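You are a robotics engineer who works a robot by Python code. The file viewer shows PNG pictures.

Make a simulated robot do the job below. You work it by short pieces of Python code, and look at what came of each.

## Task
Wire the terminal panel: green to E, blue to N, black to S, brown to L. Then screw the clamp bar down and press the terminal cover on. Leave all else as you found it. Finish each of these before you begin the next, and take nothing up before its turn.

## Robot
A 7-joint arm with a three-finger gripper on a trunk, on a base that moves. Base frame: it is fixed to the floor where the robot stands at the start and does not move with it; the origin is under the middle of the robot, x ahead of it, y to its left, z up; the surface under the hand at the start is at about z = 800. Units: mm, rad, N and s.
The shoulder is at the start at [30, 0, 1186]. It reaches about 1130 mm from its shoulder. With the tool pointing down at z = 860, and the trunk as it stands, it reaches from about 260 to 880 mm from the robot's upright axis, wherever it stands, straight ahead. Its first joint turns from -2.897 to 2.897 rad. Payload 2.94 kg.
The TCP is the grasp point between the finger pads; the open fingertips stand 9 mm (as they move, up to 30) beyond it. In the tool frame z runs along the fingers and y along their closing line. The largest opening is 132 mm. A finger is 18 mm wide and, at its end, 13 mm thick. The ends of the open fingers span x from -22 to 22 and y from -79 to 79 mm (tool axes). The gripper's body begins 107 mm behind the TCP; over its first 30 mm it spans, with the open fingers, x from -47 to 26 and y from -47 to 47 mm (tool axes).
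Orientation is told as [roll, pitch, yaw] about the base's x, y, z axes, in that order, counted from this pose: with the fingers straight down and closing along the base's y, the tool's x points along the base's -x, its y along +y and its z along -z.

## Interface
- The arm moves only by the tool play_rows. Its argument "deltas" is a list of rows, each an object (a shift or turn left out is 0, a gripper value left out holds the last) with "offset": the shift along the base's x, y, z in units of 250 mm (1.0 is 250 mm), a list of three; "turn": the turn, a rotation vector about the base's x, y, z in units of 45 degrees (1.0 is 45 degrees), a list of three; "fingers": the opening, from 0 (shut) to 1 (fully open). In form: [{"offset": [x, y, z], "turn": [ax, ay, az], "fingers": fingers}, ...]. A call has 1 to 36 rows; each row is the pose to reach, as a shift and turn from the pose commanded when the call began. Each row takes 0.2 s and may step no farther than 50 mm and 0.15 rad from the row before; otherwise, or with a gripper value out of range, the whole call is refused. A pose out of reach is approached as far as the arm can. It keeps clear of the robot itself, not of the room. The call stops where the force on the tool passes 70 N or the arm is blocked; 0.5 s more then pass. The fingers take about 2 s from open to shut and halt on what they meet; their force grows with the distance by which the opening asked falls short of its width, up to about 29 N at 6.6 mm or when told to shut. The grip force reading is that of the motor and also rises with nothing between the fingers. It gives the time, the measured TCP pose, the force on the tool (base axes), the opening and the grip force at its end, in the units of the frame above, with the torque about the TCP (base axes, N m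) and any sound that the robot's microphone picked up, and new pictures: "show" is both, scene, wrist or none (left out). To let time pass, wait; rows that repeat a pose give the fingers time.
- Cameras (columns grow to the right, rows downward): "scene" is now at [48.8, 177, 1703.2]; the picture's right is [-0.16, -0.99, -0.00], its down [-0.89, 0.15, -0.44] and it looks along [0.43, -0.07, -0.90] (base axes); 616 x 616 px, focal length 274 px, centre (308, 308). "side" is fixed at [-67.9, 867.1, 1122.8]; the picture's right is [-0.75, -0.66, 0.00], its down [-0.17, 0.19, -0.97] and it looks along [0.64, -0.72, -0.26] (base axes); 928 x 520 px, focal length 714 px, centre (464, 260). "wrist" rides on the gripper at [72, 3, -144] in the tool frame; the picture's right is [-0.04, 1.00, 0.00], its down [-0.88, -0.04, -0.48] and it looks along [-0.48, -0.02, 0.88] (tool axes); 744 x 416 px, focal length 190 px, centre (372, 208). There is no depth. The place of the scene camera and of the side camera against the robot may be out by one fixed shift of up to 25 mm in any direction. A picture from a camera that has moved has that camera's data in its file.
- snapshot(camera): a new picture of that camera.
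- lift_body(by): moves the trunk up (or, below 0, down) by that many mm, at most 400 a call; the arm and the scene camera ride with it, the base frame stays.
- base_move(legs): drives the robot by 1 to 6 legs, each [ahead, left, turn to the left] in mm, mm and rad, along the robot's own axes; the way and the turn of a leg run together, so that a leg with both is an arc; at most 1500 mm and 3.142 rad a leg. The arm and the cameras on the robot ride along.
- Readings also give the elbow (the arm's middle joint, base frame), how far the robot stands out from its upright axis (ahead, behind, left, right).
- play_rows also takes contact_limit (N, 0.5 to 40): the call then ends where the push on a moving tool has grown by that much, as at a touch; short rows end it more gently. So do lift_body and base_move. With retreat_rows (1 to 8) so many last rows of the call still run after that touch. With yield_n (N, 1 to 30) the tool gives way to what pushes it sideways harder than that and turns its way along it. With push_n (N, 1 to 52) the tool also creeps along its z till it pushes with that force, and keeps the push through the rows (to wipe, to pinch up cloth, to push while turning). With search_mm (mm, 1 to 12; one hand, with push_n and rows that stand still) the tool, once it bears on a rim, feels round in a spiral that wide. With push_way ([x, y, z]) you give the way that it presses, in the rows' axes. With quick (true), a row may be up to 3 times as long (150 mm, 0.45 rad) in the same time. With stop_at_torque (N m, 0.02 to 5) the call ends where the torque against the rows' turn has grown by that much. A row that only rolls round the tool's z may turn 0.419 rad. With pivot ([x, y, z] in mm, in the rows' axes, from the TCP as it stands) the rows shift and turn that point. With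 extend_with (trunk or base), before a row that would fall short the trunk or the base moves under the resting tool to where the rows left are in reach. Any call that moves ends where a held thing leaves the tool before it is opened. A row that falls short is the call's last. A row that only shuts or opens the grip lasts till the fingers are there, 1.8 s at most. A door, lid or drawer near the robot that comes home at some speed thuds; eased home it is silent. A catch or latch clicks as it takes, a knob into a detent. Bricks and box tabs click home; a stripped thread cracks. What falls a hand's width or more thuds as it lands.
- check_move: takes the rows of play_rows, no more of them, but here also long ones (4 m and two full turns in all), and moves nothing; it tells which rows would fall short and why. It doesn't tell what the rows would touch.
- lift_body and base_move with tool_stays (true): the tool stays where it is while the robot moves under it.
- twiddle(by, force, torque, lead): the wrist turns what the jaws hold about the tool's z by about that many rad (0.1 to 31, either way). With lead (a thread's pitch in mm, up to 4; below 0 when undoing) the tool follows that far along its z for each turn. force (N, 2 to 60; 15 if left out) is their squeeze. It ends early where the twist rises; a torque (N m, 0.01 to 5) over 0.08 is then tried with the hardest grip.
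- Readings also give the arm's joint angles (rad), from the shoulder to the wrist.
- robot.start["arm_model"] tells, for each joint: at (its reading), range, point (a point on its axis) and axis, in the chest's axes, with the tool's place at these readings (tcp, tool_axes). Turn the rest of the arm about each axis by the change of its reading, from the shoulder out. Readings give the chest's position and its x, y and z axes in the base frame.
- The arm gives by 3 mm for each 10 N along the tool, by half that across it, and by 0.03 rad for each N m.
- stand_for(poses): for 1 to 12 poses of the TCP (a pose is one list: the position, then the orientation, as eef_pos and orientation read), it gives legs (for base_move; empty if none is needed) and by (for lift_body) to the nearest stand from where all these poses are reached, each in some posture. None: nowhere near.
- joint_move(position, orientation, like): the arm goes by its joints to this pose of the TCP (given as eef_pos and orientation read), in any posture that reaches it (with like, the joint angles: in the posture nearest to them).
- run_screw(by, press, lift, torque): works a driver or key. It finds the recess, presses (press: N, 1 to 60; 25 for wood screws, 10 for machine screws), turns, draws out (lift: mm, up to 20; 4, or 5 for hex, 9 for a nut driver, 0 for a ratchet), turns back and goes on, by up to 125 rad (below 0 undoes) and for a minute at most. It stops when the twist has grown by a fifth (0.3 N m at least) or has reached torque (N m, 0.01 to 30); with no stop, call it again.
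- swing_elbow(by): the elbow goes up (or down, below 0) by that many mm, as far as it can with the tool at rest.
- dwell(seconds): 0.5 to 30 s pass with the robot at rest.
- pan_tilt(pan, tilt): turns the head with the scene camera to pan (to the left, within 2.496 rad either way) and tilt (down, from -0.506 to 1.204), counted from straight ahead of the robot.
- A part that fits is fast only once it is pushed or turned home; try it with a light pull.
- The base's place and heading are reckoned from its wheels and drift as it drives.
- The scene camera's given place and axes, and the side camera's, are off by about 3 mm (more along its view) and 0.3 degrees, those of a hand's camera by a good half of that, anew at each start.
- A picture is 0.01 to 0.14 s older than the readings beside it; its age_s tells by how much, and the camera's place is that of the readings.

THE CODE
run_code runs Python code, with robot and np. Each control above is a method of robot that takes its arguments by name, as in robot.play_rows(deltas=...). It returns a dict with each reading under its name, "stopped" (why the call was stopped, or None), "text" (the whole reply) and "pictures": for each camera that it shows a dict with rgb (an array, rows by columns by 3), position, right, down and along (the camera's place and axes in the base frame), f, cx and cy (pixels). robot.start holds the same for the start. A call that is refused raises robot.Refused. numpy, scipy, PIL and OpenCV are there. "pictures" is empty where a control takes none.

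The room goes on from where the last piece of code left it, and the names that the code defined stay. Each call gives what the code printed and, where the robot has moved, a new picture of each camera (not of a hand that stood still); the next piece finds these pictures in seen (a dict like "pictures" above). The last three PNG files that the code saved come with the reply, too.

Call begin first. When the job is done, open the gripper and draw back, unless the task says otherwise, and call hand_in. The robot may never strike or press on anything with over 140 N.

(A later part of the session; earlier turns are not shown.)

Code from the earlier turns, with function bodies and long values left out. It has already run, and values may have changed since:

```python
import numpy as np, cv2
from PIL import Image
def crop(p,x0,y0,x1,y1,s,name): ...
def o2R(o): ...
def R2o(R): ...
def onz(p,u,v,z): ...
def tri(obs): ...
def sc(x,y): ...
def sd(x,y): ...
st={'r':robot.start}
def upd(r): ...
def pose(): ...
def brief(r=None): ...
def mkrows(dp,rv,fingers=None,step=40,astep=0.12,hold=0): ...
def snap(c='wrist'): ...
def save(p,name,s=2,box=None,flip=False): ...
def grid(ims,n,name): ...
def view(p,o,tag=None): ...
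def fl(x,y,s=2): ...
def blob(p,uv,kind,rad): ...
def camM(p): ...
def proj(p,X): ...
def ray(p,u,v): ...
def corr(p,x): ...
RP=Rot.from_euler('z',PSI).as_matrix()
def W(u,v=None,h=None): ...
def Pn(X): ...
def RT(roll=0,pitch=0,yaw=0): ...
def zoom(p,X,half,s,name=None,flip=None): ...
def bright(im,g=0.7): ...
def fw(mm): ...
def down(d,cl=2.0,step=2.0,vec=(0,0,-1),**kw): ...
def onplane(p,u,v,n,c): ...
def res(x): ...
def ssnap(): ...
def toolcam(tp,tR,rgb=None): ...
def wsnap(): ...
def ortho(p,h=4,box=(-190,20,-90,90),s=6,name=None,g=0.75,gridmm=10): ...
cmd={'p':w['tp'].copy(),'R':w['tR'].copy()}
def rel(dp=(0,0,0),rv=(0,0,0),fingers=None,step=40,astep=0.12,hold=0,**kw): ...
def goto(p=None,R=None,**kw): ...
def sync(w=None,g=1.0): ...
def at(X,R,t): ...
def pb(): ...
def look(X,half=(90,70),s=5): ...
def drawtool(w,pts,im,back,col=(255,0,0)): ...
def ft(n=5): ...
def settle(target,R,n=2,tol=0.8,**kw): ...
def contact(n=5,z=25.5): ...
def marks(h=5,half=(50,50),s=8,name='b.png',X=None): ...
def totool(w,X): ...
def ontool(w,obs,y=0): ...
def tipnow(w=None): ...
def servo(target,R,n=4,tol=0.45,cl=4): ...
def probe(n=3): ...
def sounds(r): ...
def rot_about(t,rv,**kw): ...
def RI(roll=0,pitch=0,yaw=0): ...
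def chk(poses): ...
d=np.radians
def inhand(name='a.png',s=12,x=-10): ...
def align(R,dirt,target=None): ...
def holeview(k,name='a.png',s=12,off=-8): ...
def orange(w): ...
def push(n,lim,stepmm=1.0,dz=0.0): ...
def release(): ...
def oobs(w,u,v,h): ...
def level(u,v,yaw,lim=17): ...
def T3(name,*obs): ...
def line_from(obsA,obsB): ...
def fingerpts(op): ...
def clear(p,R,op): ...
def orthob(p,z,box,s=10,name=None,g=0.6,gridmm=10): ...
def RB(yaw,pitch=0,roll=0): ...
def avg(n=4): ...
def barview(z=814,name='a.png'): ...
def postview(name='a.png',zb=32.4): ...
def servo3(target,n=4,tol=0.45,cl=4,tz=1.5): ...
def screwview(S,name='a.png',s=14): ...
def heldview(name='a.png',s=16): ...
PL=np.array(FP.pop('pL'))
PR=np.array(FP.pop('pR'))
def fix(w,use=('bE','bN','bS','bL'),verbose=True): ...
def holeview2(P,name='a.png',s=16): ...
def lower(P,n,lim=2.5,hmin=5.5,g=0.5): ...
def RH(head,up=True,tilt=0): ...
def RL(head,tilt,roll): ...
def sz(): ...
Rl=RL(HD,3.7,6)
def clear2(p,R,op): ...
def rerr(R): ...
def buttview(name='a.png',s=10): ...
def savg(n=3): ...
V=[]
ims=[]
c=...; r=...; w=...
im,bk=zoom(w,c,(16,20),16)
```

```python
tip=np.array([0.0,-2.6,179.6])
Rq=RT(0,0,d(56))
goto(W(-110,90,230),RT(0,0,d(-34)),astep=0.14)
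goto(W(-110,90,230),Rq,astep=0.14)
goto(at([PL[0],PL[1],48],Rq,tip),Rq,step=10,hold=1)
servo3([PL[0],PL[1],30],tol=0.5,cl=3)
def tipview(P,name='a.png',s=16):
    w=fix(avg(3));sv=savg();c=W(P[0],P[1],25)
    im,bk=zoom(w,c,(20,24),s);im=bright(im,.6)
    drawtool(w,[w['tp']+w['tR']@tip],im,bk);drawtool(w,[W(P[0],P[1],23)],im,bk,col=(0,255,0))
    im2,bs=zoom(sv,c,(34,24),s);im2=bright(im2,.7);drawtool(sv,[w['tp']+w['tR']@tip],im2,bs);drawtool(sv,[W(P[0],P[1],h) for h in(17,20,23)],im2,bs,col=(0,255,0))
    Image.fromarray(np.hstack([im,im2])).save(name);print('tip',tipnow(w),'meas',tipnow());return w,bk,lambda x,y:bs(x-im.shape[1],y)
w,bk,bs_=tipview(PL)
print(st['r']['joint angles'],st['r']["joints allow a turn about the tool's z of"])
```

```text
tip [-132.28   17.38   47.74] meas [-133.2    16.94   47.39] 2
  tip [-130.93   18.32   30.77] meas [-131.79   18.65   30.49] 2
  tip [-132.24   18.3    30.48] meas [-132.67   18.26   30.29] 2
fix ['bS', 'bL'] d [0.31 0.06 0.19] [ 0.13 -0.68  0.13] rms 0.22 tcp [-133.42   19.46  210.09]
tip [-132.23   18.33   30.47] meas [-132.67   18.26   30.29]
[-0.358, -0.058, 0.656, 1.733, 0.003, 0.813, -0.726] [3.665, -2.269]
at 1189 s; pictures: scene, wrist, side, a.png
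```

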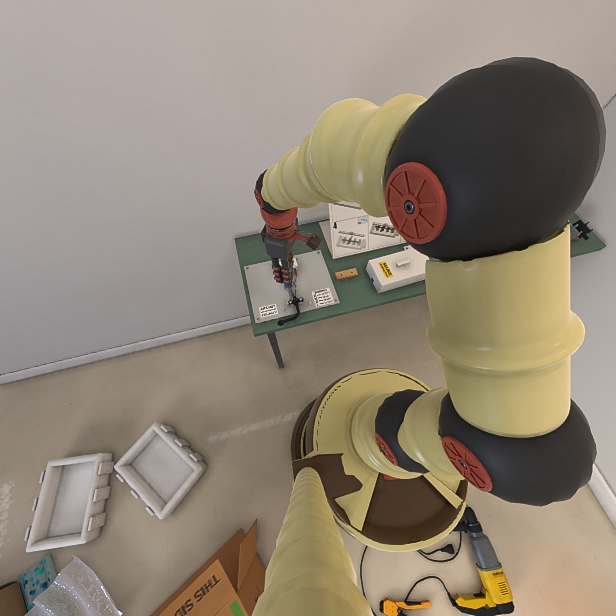

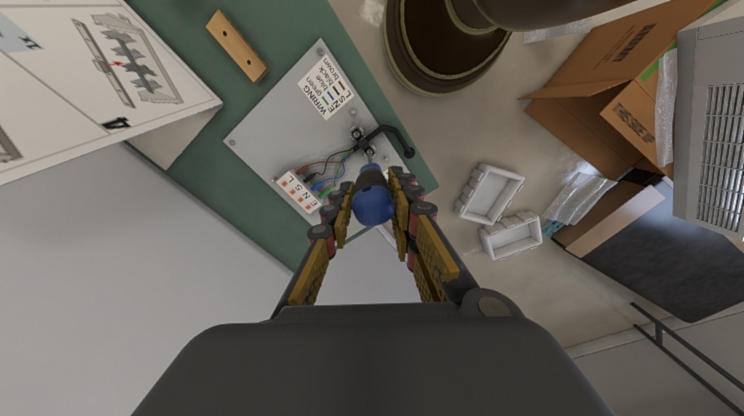

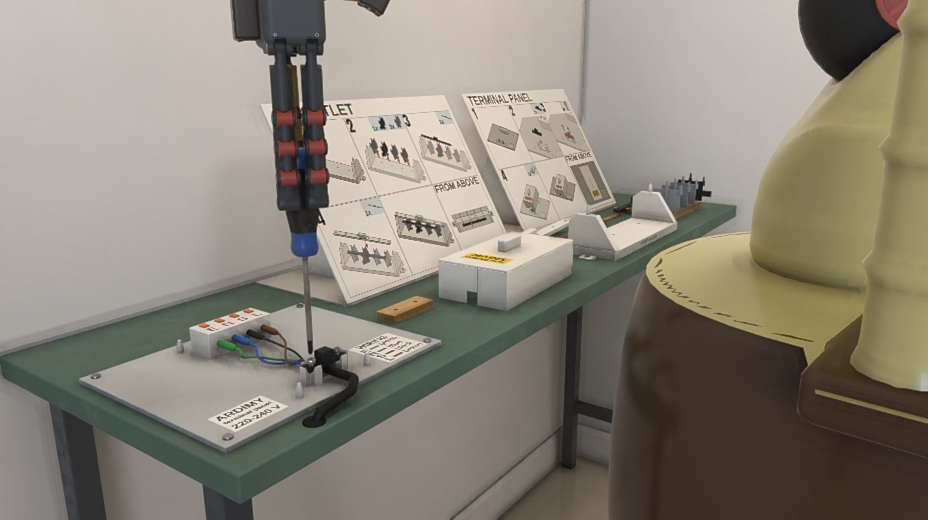

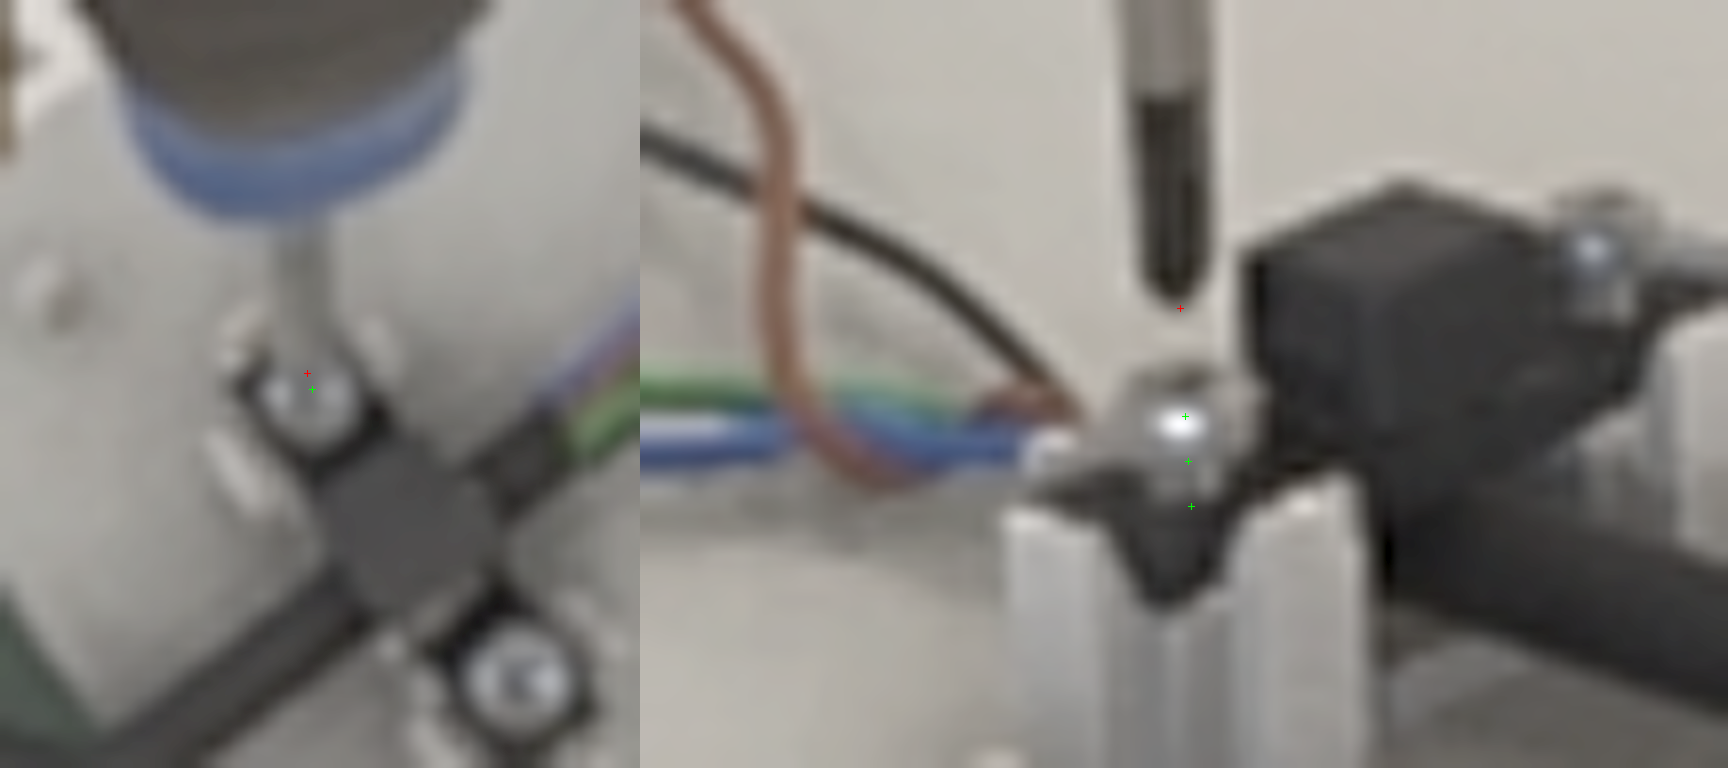

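```python
r=upd(robot.run_screw(by=50,press=10,lift=4,torque=0.8));print(r['text'])
cmd['p'],cmd['R']=pose()
w,bk,bs_=tipview(PL)
```

```text
time_s: 1246.6
eef_pos: [477.3, 467.8, 1013.5]
orientation: [0.007, -0.009, -1.899]
force: [0.3, 0.5, -2.0]
torque: [0.02, 0.03, -0.05]
grip_width: 32.8
gripper_force: 28.9
joint angles: [-0.354, -0.014, 0.585, 1.789, -0.014, 0.78, 2.265]
elbow: [171.6, 356.8, 1547.9]
trunk travel left (down, up): [-223.0, 317.0]
robot x, y, heading: [-0.1, 300.3, 0.005]
stands out: [541.0, 270.0, 277.0, 270.0]
chest position: [2.3, 306.4, 1158.3]
chest axes: [[1.0, 0.0018, -0.0034], [-0.0018, 1.0, -0.0021], [0.0034, 0.0021, 1.0]]
head pan, tilt: [-0.162, 1.112]
turned: 14.8
fix ['bE', 'bN', 'bS', 'bL'] d [0.77 1.54 0.02] [ 1.02 -0.72  1.1 ] rms 0.72 tcp [-132.9    16.71  205.02]
tip [-134.64   15.97   25.41] meas [-135.56   14.27   25.39]
at 1247 s; pictures: scene, wrist, side, a.png
```

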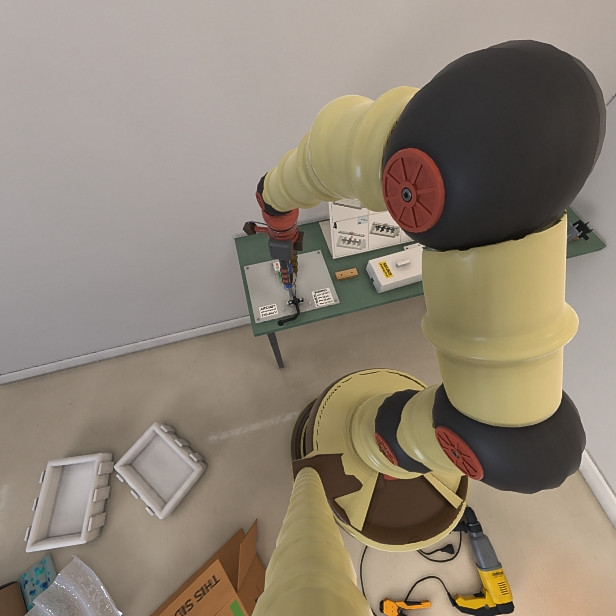

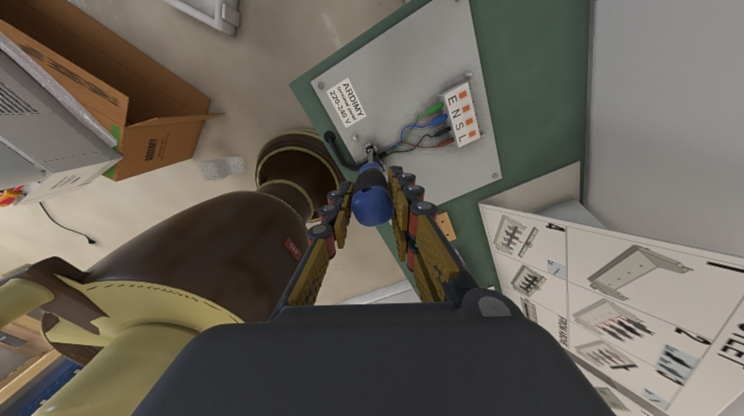

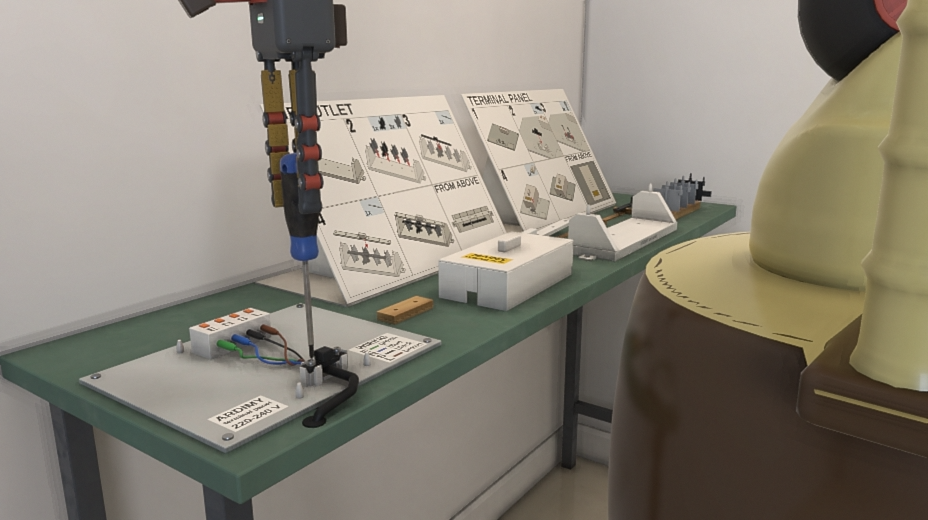

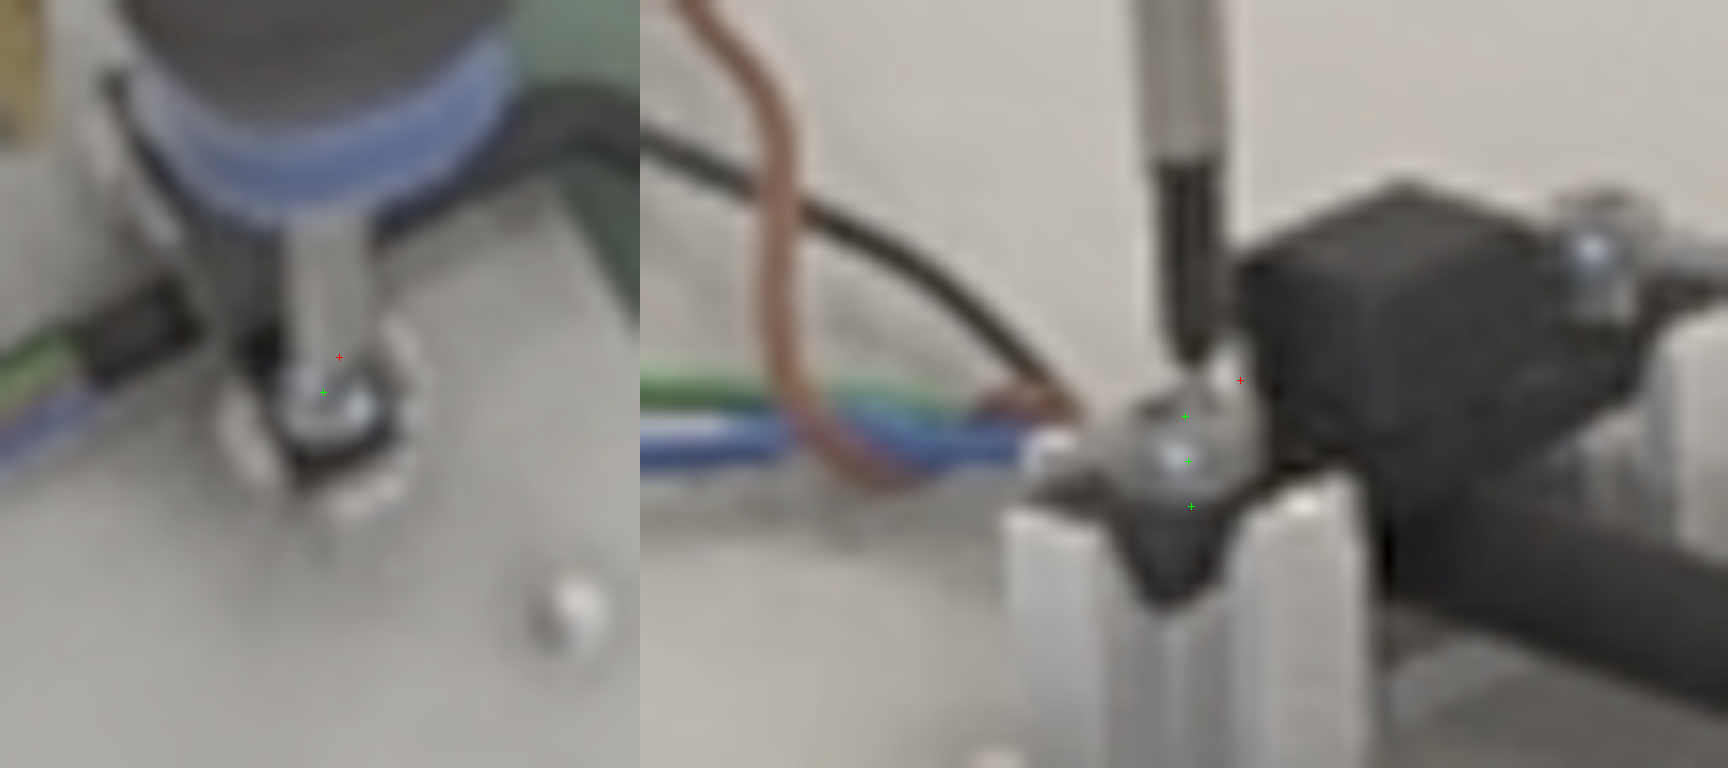

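```python
r=rel((0,0,2),hold=2)
w,bk,bs_=tipview(PL,'b.png')
r=upd(robot.run_screw(by=50,press=10,lift=4,torque=0.8));print(r['text'])
cmd['p'],cmd['R']=pose()
w,bk,bs_=tipview(PL)
```

```text
fix ['bE', 'bN', 'bS', 'bL'] d [0.93 1.04 0.08] [ 0.86 -0.97  1.2 ] rms 0.61 tcp [-132.69   16.61  207.18]
tip [-134.56   15.92   27.57] meas [-135.68   14.74   27.49]
time_s: 1304.2
eef_pos: [478.3, 468.8, 1007.9]
orientation: [0.011, -0.017, -1.529]
force: [0.3, -0.5, 0.2]
torque: [0.01, -0.11, -0.04]
grip_width: 32.8
gripper_force: 28.5
joint angles: [-0.361, 0.002, 0.572, 1.805, -0.03, 0.754, 1.915]
elbow: [176.5, 358.5, 1550.8]
trunk travel left (down, up): [-223.0, 317.0]
robot x, y, heading: [-0.1, 300.3, 0.005]
stands out: [540.0, 270.0, 277.0, 270.0]
chest position: [2.7, 306.4, 1158.2]
chest axes: [[1.0, 0.0017, -0.0038], [-0.0018, 1.0, -0.0021], [0.0038, 0.0022, 1.0]]
head pan, tilt: [-0.162, 1.112]
turned: 13.073
stopped: the twist has grown
fix ['bE', 'bN', 'bS', 'bL'] d [-0.04  0.8  -0.33] [0.82 0.58 0.85] rms 0.41 tcp [-132.61   16.87  199.07]
tip [-133.51   14.02   19.48] meas [-133.38   13.06   19.81]
at 1304 s; pictures: scene, wrist, side, b.png, a.png
```

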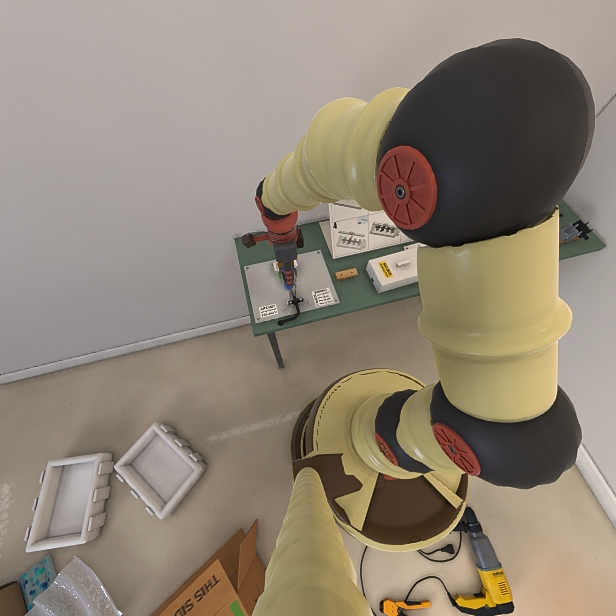

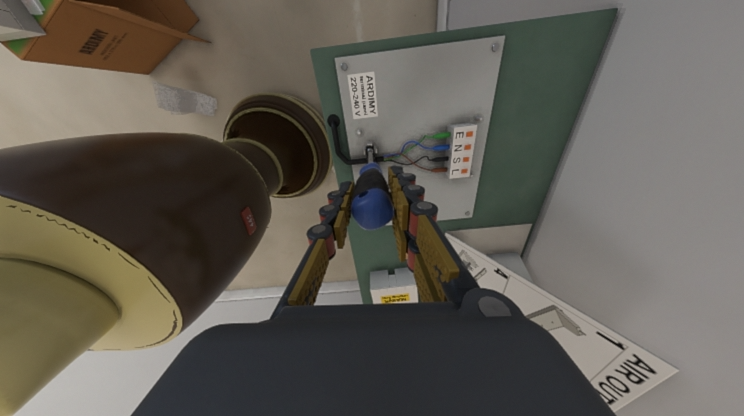

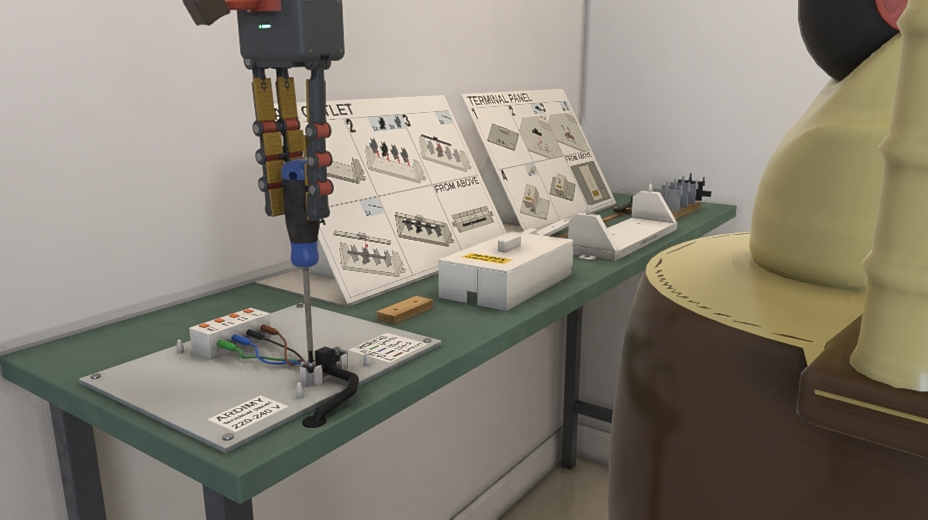

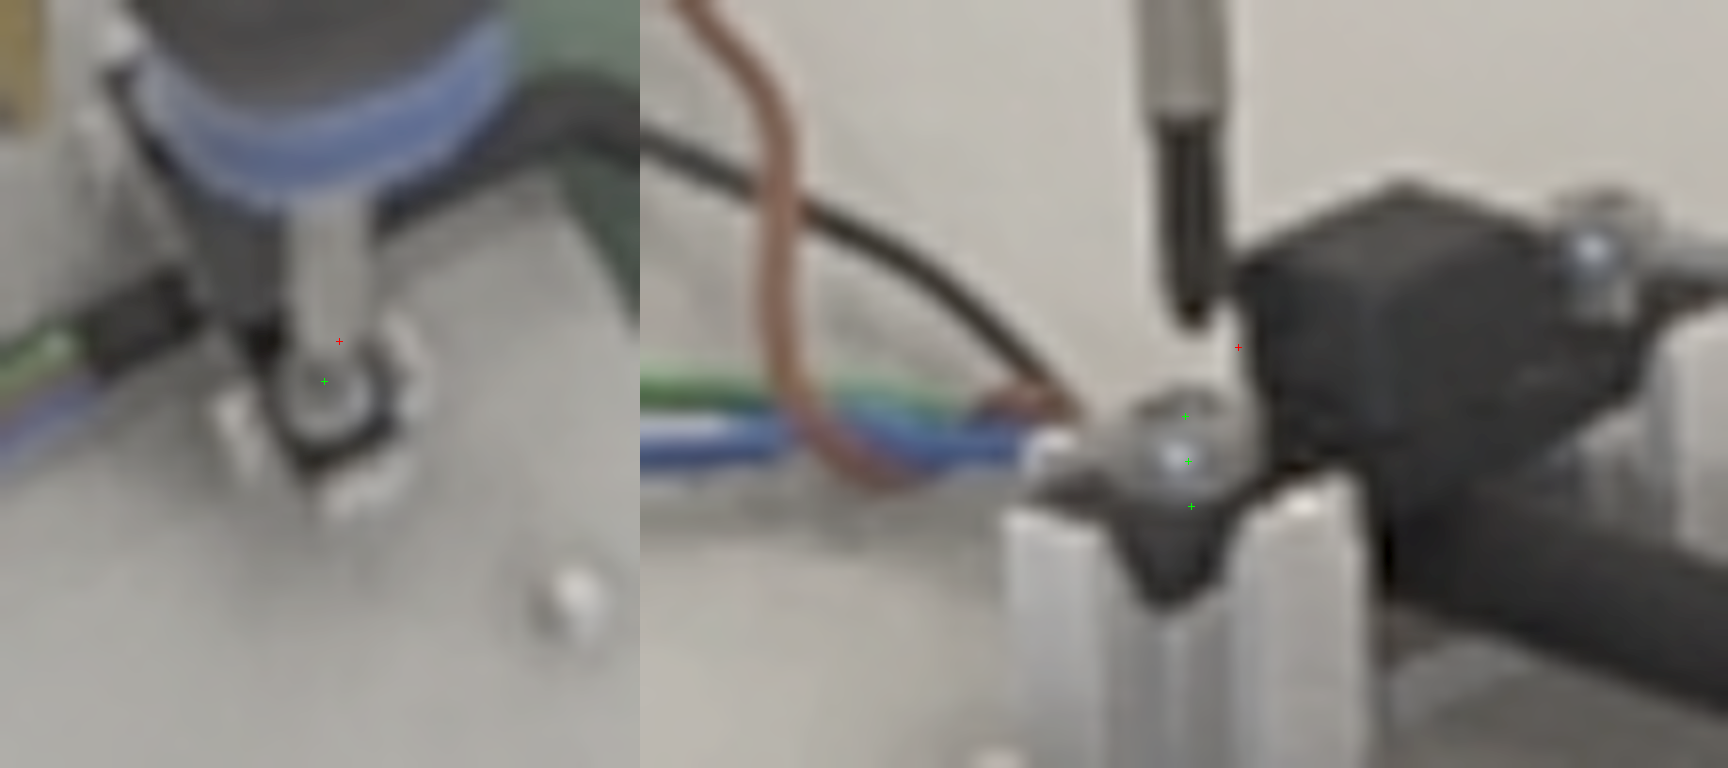

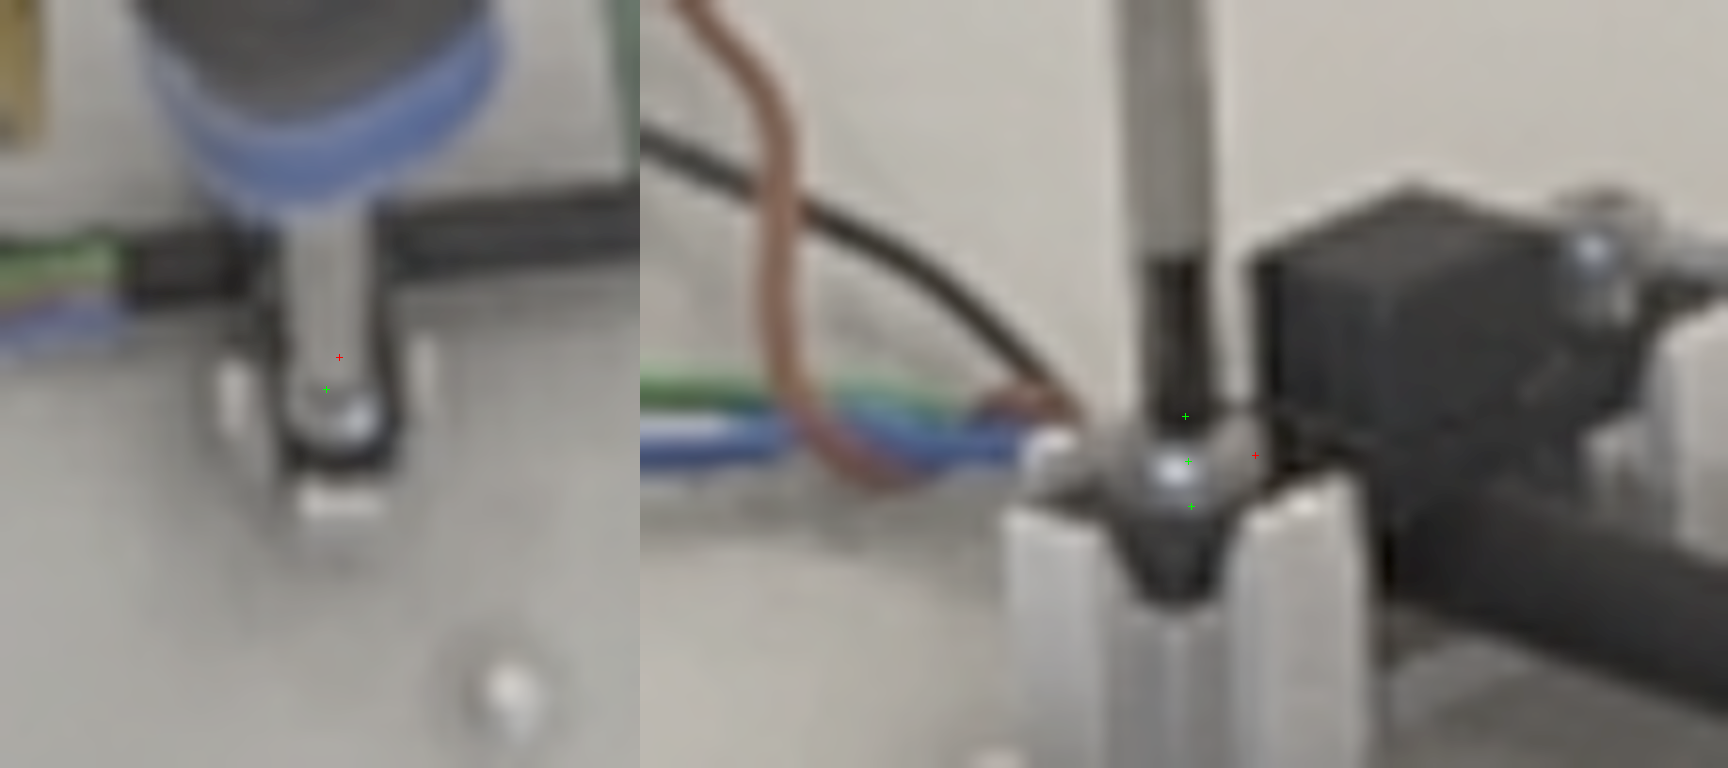

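```python
w=fix(wsnap());print(totool(w,W(PL[0],PL[1],19.5)))
r=rel((0,0,22),step=2,hold=2,contact_limit=5);pb()
tip=np.array([4.0,-1.1,179.3])
Rq=RT(0,0,d(-45))
goto(at([PR[0],PR[1],45],Rq,tip),Rq,step=6,hold=1)
servo3([PR[0],PR[1],31],tol=0.5,cl=3)
w,bk,bs_=tipview(PR,'b.png')
Rq=RT(0,0,d(45))
goto(cmd['p']+cmd['R']@tip-Rq@tip,Rq,step=6,hold=2)
servo3([PR[0],PR[1],31],tol=0.5,cl=3)
w,bk,bs_=tipview(PR,'a.png')
```

```text
fix ['bE', 'bN', 'bS', 'bL'] d [-0.04  0.78 -0.34] [0.79 0.57 0.91] rms 0.4 tcp [-132.6    16.85  199.06]
[  4.08  -1.1  179.52]
t 1306.9 P [-132.64   16.37  221.4 ] cmd [-132.57   16.07  221.4 ] rpy [  0.63  -0.97 -93.51] F [ 0.43 -0.19 -0.94] T [0.01, -0.01, 0.0] w 32.8 28.8 | None
  tip [-131.6   -17.15   44.79] meas [-132.11  -18.     44.62] 1
  tip [-132.05  -19.14   30.61] meas [-132.05  -19.14   30.61] 0
  tip [-132.02  -18.84   30.71] meas [-132.02  -18.84   30.71] 0
  tip [-131.82  -16.17   30.12] meas [-131.74  -18.06   30.21] 2
  tip [-131.86  -15.85   30.27] meas [-131.92  -17.84   30.31] 2
fix ['bE', 'bN'] d [ 0.08  1.82 -0.05] [1.02 0.21 0.98] rms 0.86 tcp [-128.24  -18.85  209.55]
tip [-131.86  -15.85   30.26] meas [-131.92  -17.84   30.31]
  tip [-132.53  -19.3    33.41] meas [-132.53  -19.3    33.41] 0
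  tip [-131.77  -16.77   28.81] meas [-131.77  -16.77   28.81] 0
  tip [-131.34  -17.69   30.51] meas [-131.34  -17.69   30.51] 0
fix [] d [0. 0. 0.] [0. 0. 0.] rms 0.0 tcp [-128.27  -14.34  209.8 ]
tip [-131.34  -17.69   30.51] meas [-131.34  -17.69   30.51]
at 1319 s; pictures: scene, wrist, side, b.png, a.png
```

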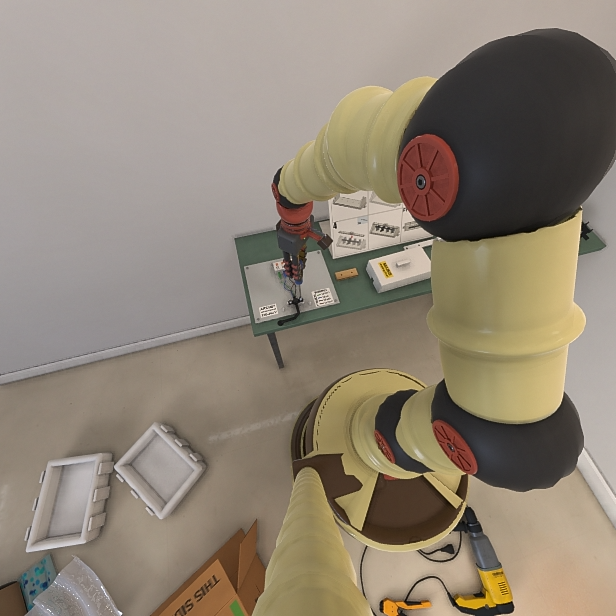

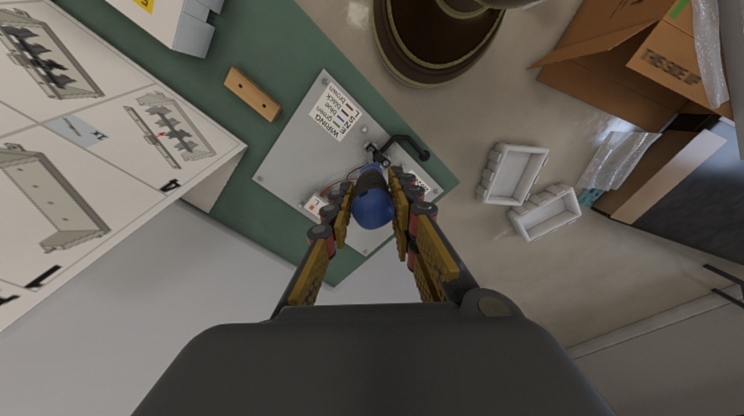

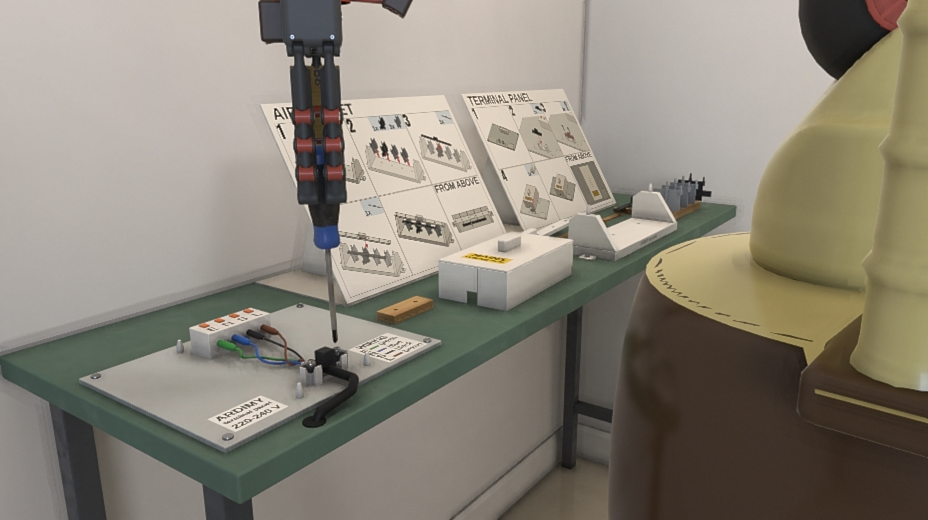

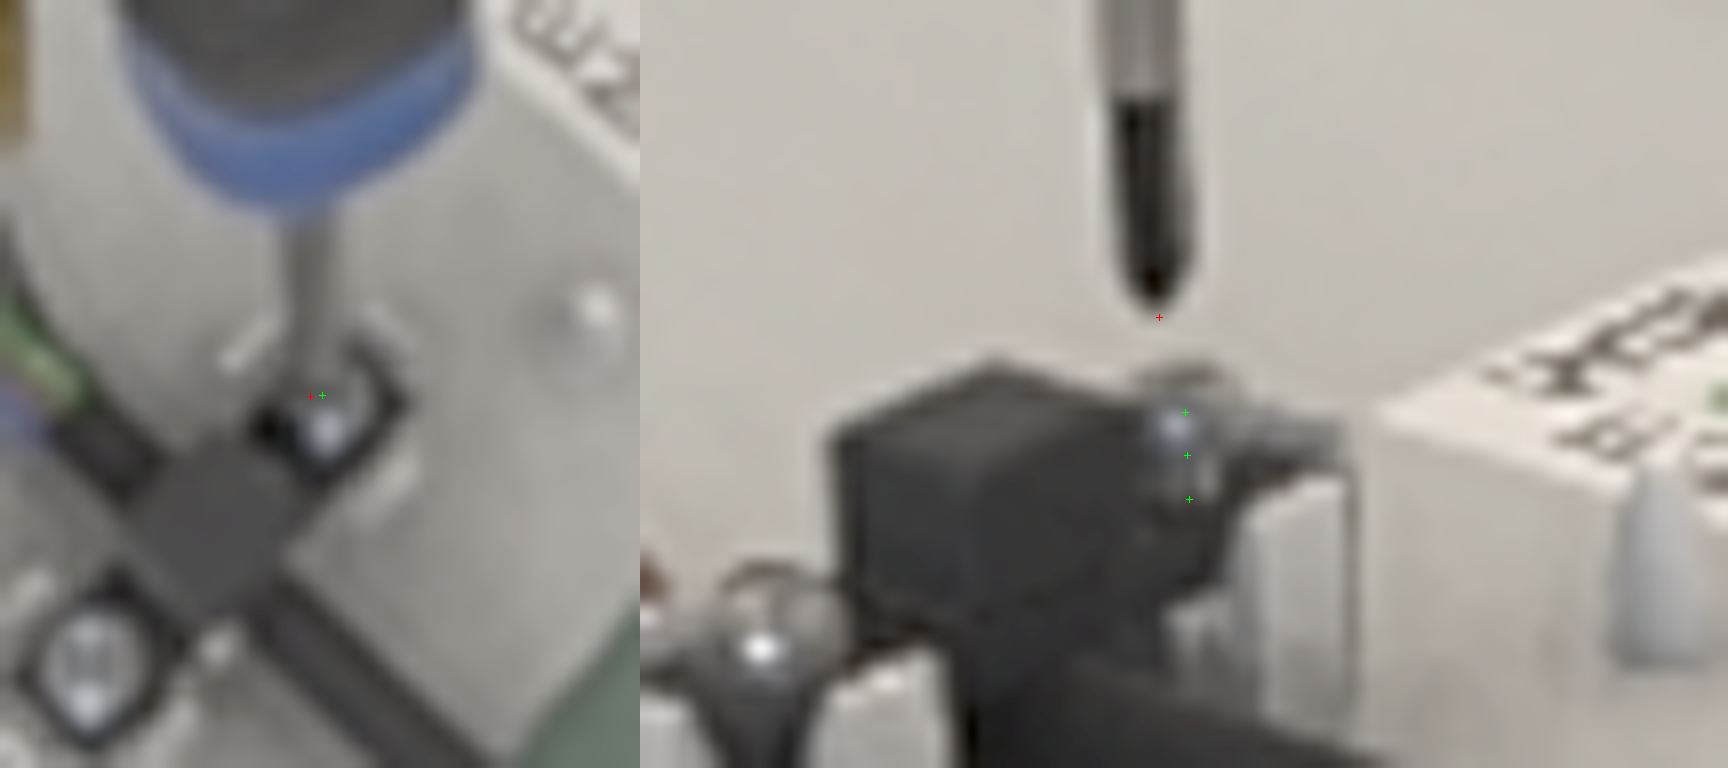

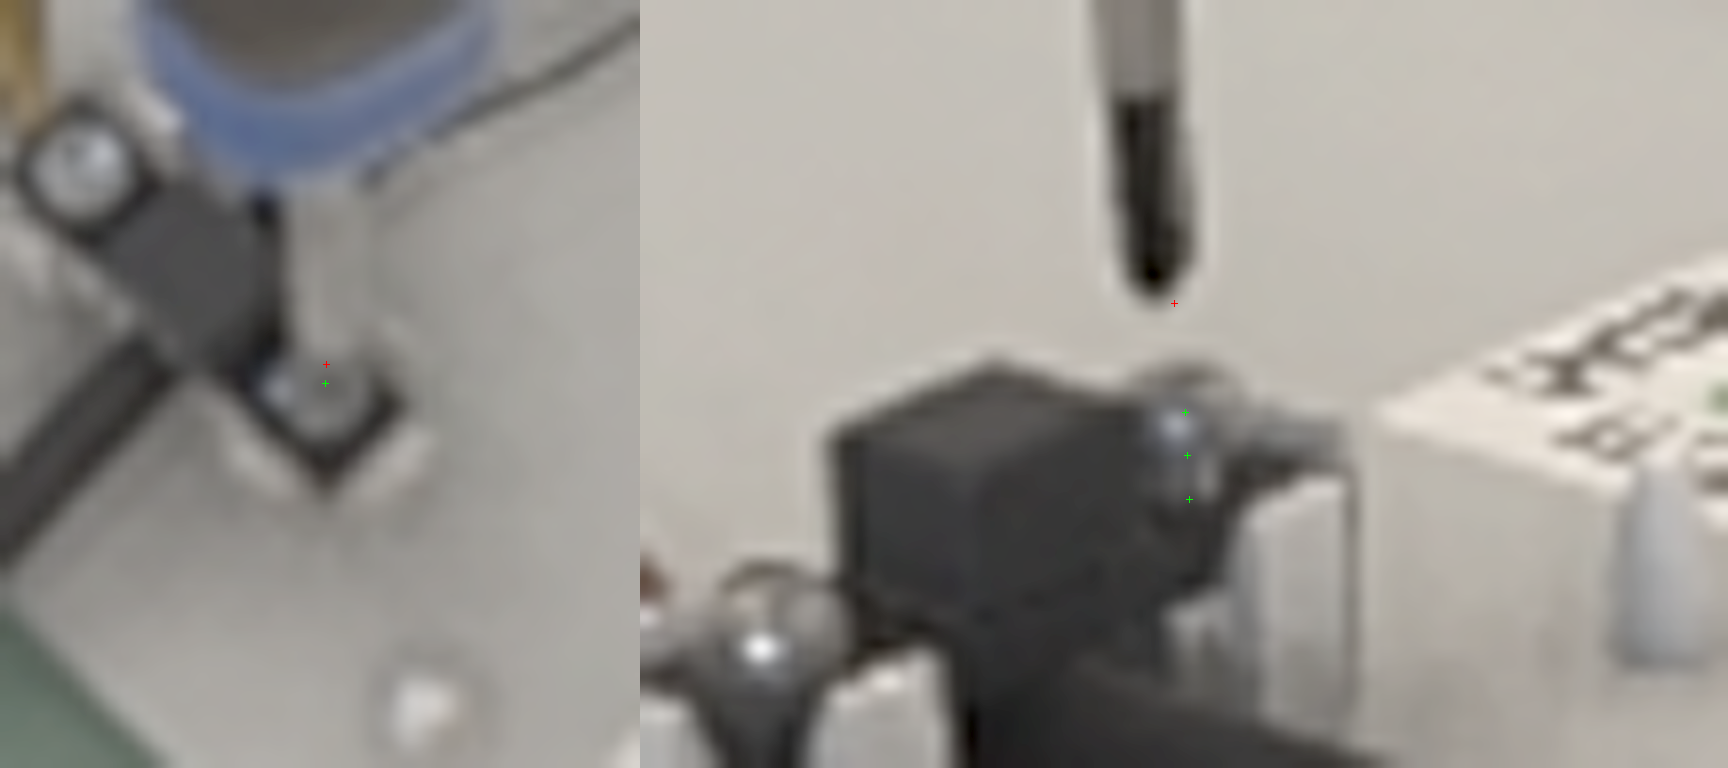

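```python
r=rel(RP@np.array([-1.1,-1.05,0]),hold=3)
w,bk,bs_=tipview(PR,'b.png')
r=upd(robot.run_screw(by=50,press=10,lift=4,torque=0.8));print(r['text'])
cmd['p'],cmd['R']=pose()
w,bk,bs_=tipview(PR)
```

```text
fix [] d [0. 0. 0.] [0. 0. 0.] rms 0.0 tcp [-129.9   -16.48  209.5 ]
tip [-132.71  -20.09   30.21] meas [-132.71  -20.09   30.21]
time_s: 1374.9
eef_pos: [480.5, 434.6, 1015.1]
orientation: [0.007, -0.026, -1.872]
force: [0.3, -0.7, -0.3]
torque: [0.03, -0.02, -0.02]
grip_width: 32.8
gripper_force: 29.2
joint angles: [-0.293, -0.017, 0.567, 1.817, -0.038, 0.778, 2.194]
elbow: [169.0, 346.5, 1551.6]
trunk travel left (down, up): [-223.0, 317.0]
robot x, y, heading: [-0.1, 300.3, 0.005]
stands out: [544.0, 270.0, 277.0, 270.0]
chest position: [2.4, 306.1, 1158.3]
chest axes: [[1.0, 0.0018, -0.0035], [-0.0018, 1.0, -0.0018], [0.0035, 0.0018, 1.0]]
head pan, tilt: [-0.162, 1.112]
turned: 11.31
fix ['bE', 'bN', 'bS', 'bL'] d [ 0.11  0.09 -0.14] [0.05 0.02 0.4 ] rms 0.2 tcp [-133.78  -18.09  206.46]
tip [-133.9   -18.75   27.11] meas [-134.01  -18.85   27.25]
at 1375 s; pictures: scene, wrist, side, b.png, a.png
```

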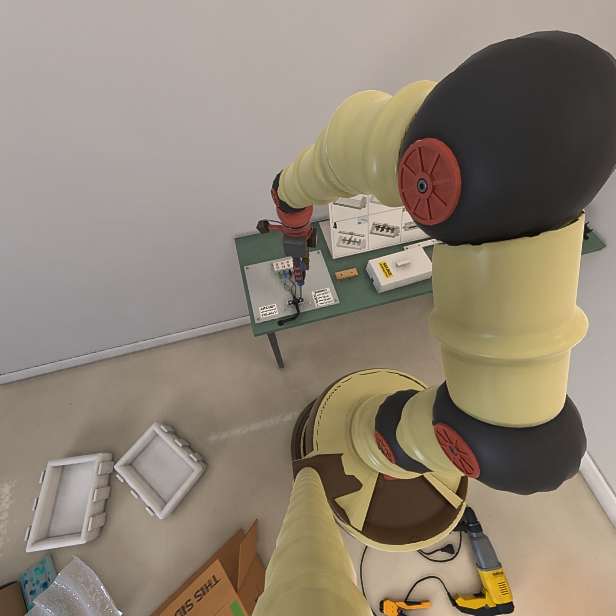

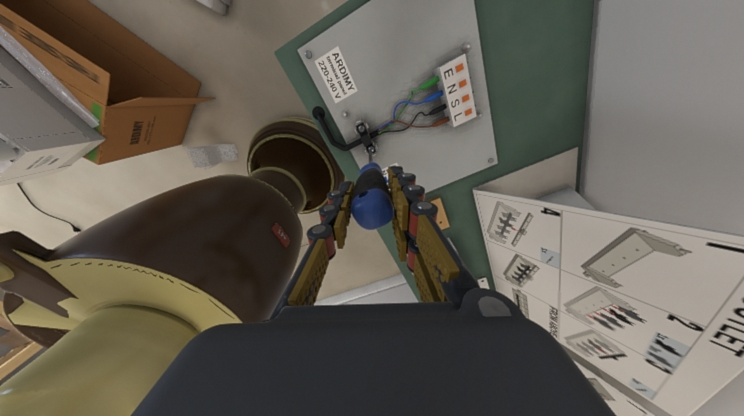

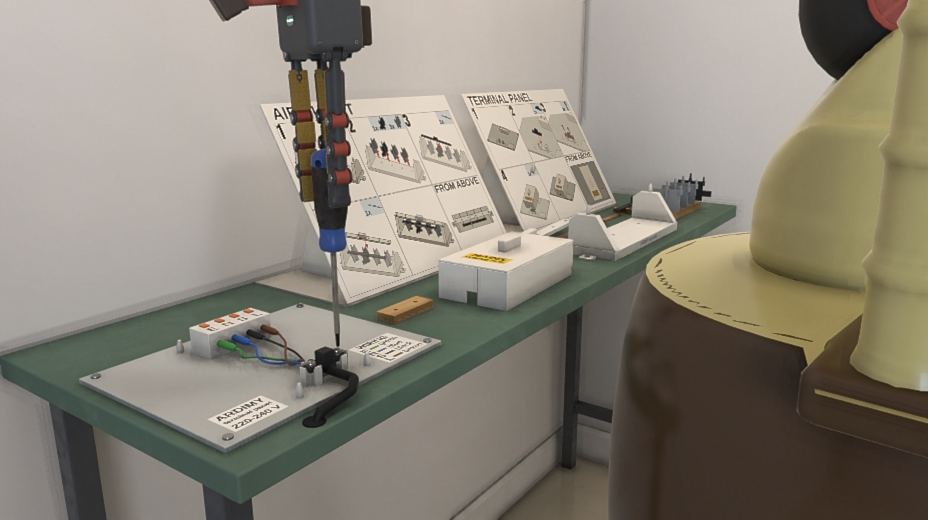

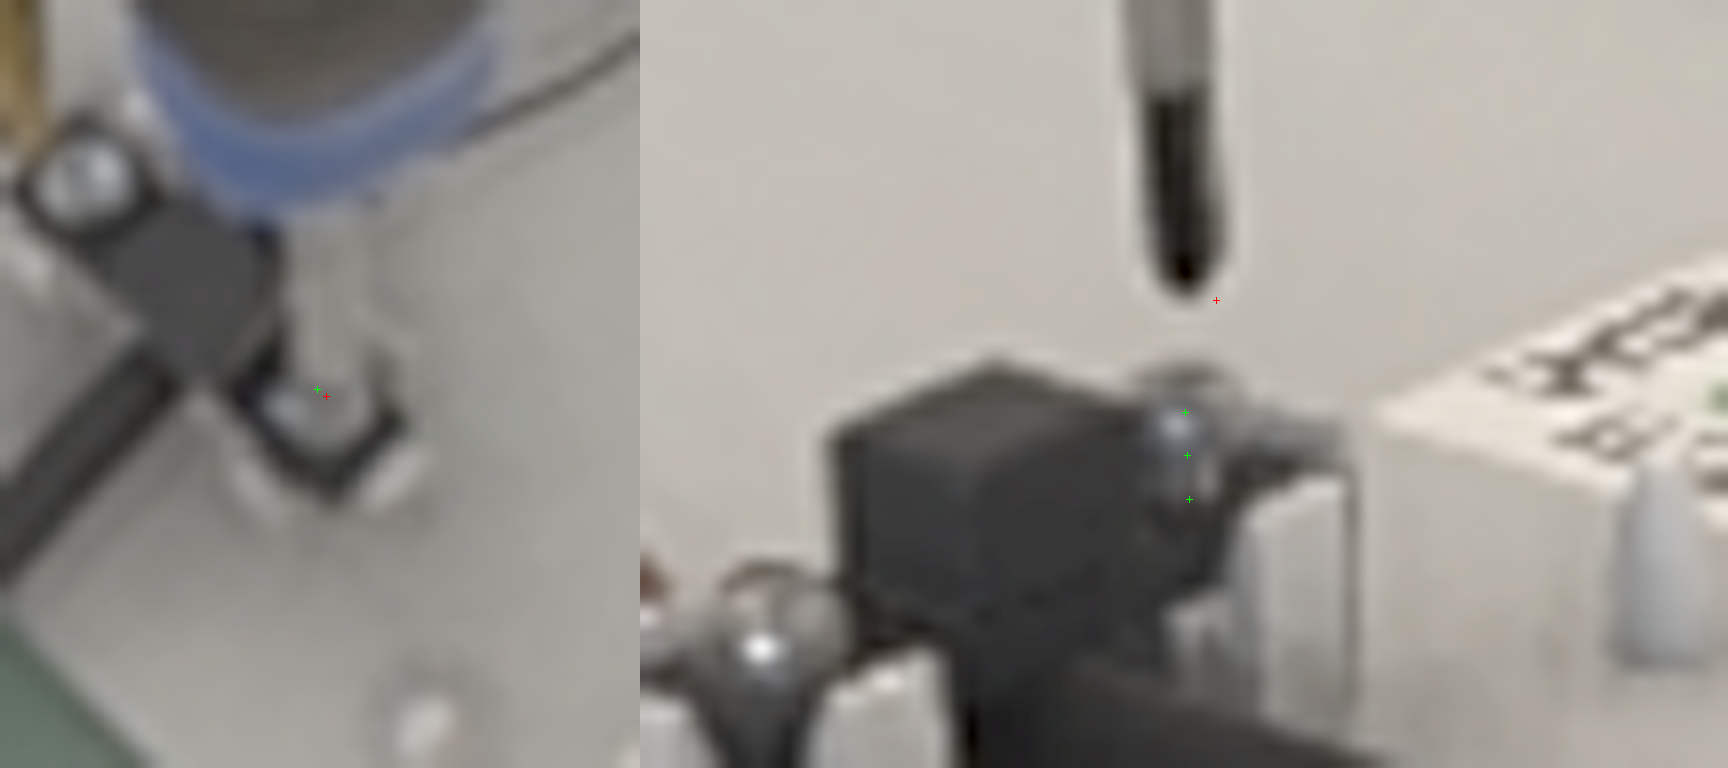

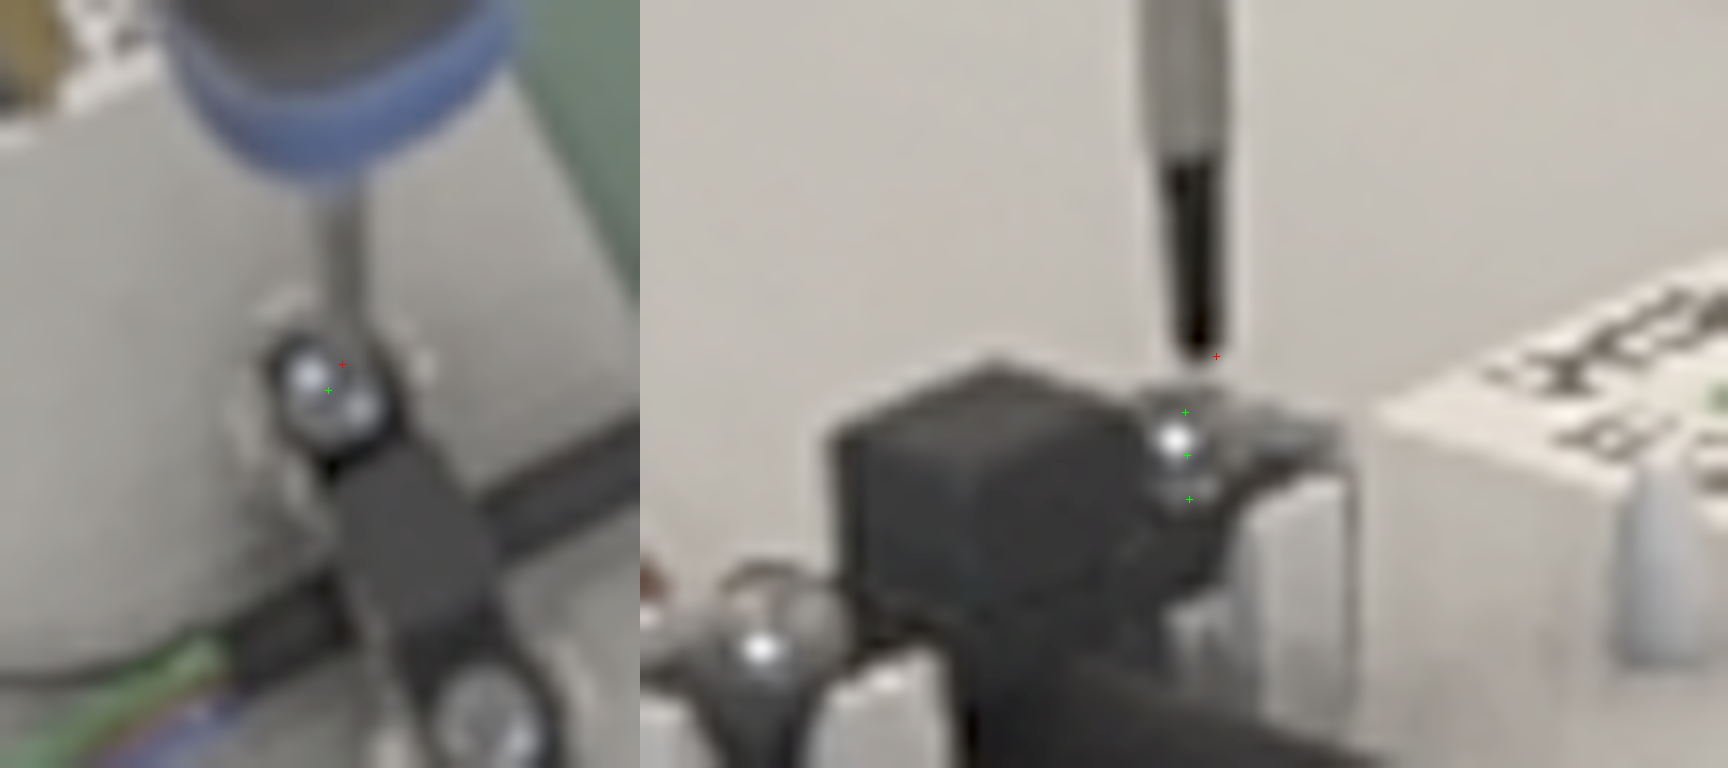

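```python
tip=np.array([5.0,-1.2,179.5])
r=rel((0,0,3),hold=1)
Rq=RT(0,0,d(-113))
goto(cmd['p']+cmd['R']@tip-Rq@tip,Rq,step=2,hold=2)
servo3([PR[0],PR[1],29],tol=0.6,cl=3)
w,bk,bs_=tipview(PR,'b.png')
r=upd(robot.run_screw(by=50,press=10,lift=4,torque=0.8));print(r['text'])
cmd['p'],cmd['R']=pose()
w,bk,bs_=tipview(PR)
```

```text
tip [-134.3   -18.22   29.65] meas [-133.55  -20.13   30.39] 4
  tip [-132.03  -17.35   29.53] meas [-132.82  -18.9    29.69] 4
fix ['bE', 'bN', 'bS', 'bL'] d [ 0.69  1.36 -0.17] [ 1.15 -0.42  0.63] rms 0.68 tcp [-133.75  -22.09  209.03]
tip [-132.04  -17.34   29.53] meas [-132.82  -18.9    29.69]
time_s: 1434.4
eef_pos: [481.2, 433.2, 1012.9]
orientation: [0.004, -0.033, -1.793]
force: [-0.5, 0.6, -0.8]
torque: [0.01, 0.01, 0.02]
grip_width: 32.8
gripper_force: 29.0
joint angles: [-0.297, -0.01, 0.569, 1.813, -0.045, 0.778, 2.122]
elbow: [173.7, 348.8, 1551.6]
trunk travel left (down, up): [-223.0, 317.0]
robot x, y, heading: [-0.1, 300.3, 0.005]
stands out: [545.0, 270.0, 277.0, 270.0]
chest position: [2.3, 306.1, 1158.3]
chest axes: [[1.0, 0.0018, -0.0035], [-0.0018, 1.0, -0.0018], [0.0035, 0.0018, 1.0]]
head pan, tilt: [-0.162, 1.112]
turned: 11.327
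fix ['bE', 'bN', 'bS', 'bL'] d [ 0.28  1.57 -0.22] [0.8  0.09 1.6 ] rms 0.69 tcp [-133.06  -18.07  204.18]
tip [-133.82  -18.65   24.61] meas [-134.1   -20.37   24.83]
at 1434 s; pictures: scene, wrist, side, b.png, a.png
```

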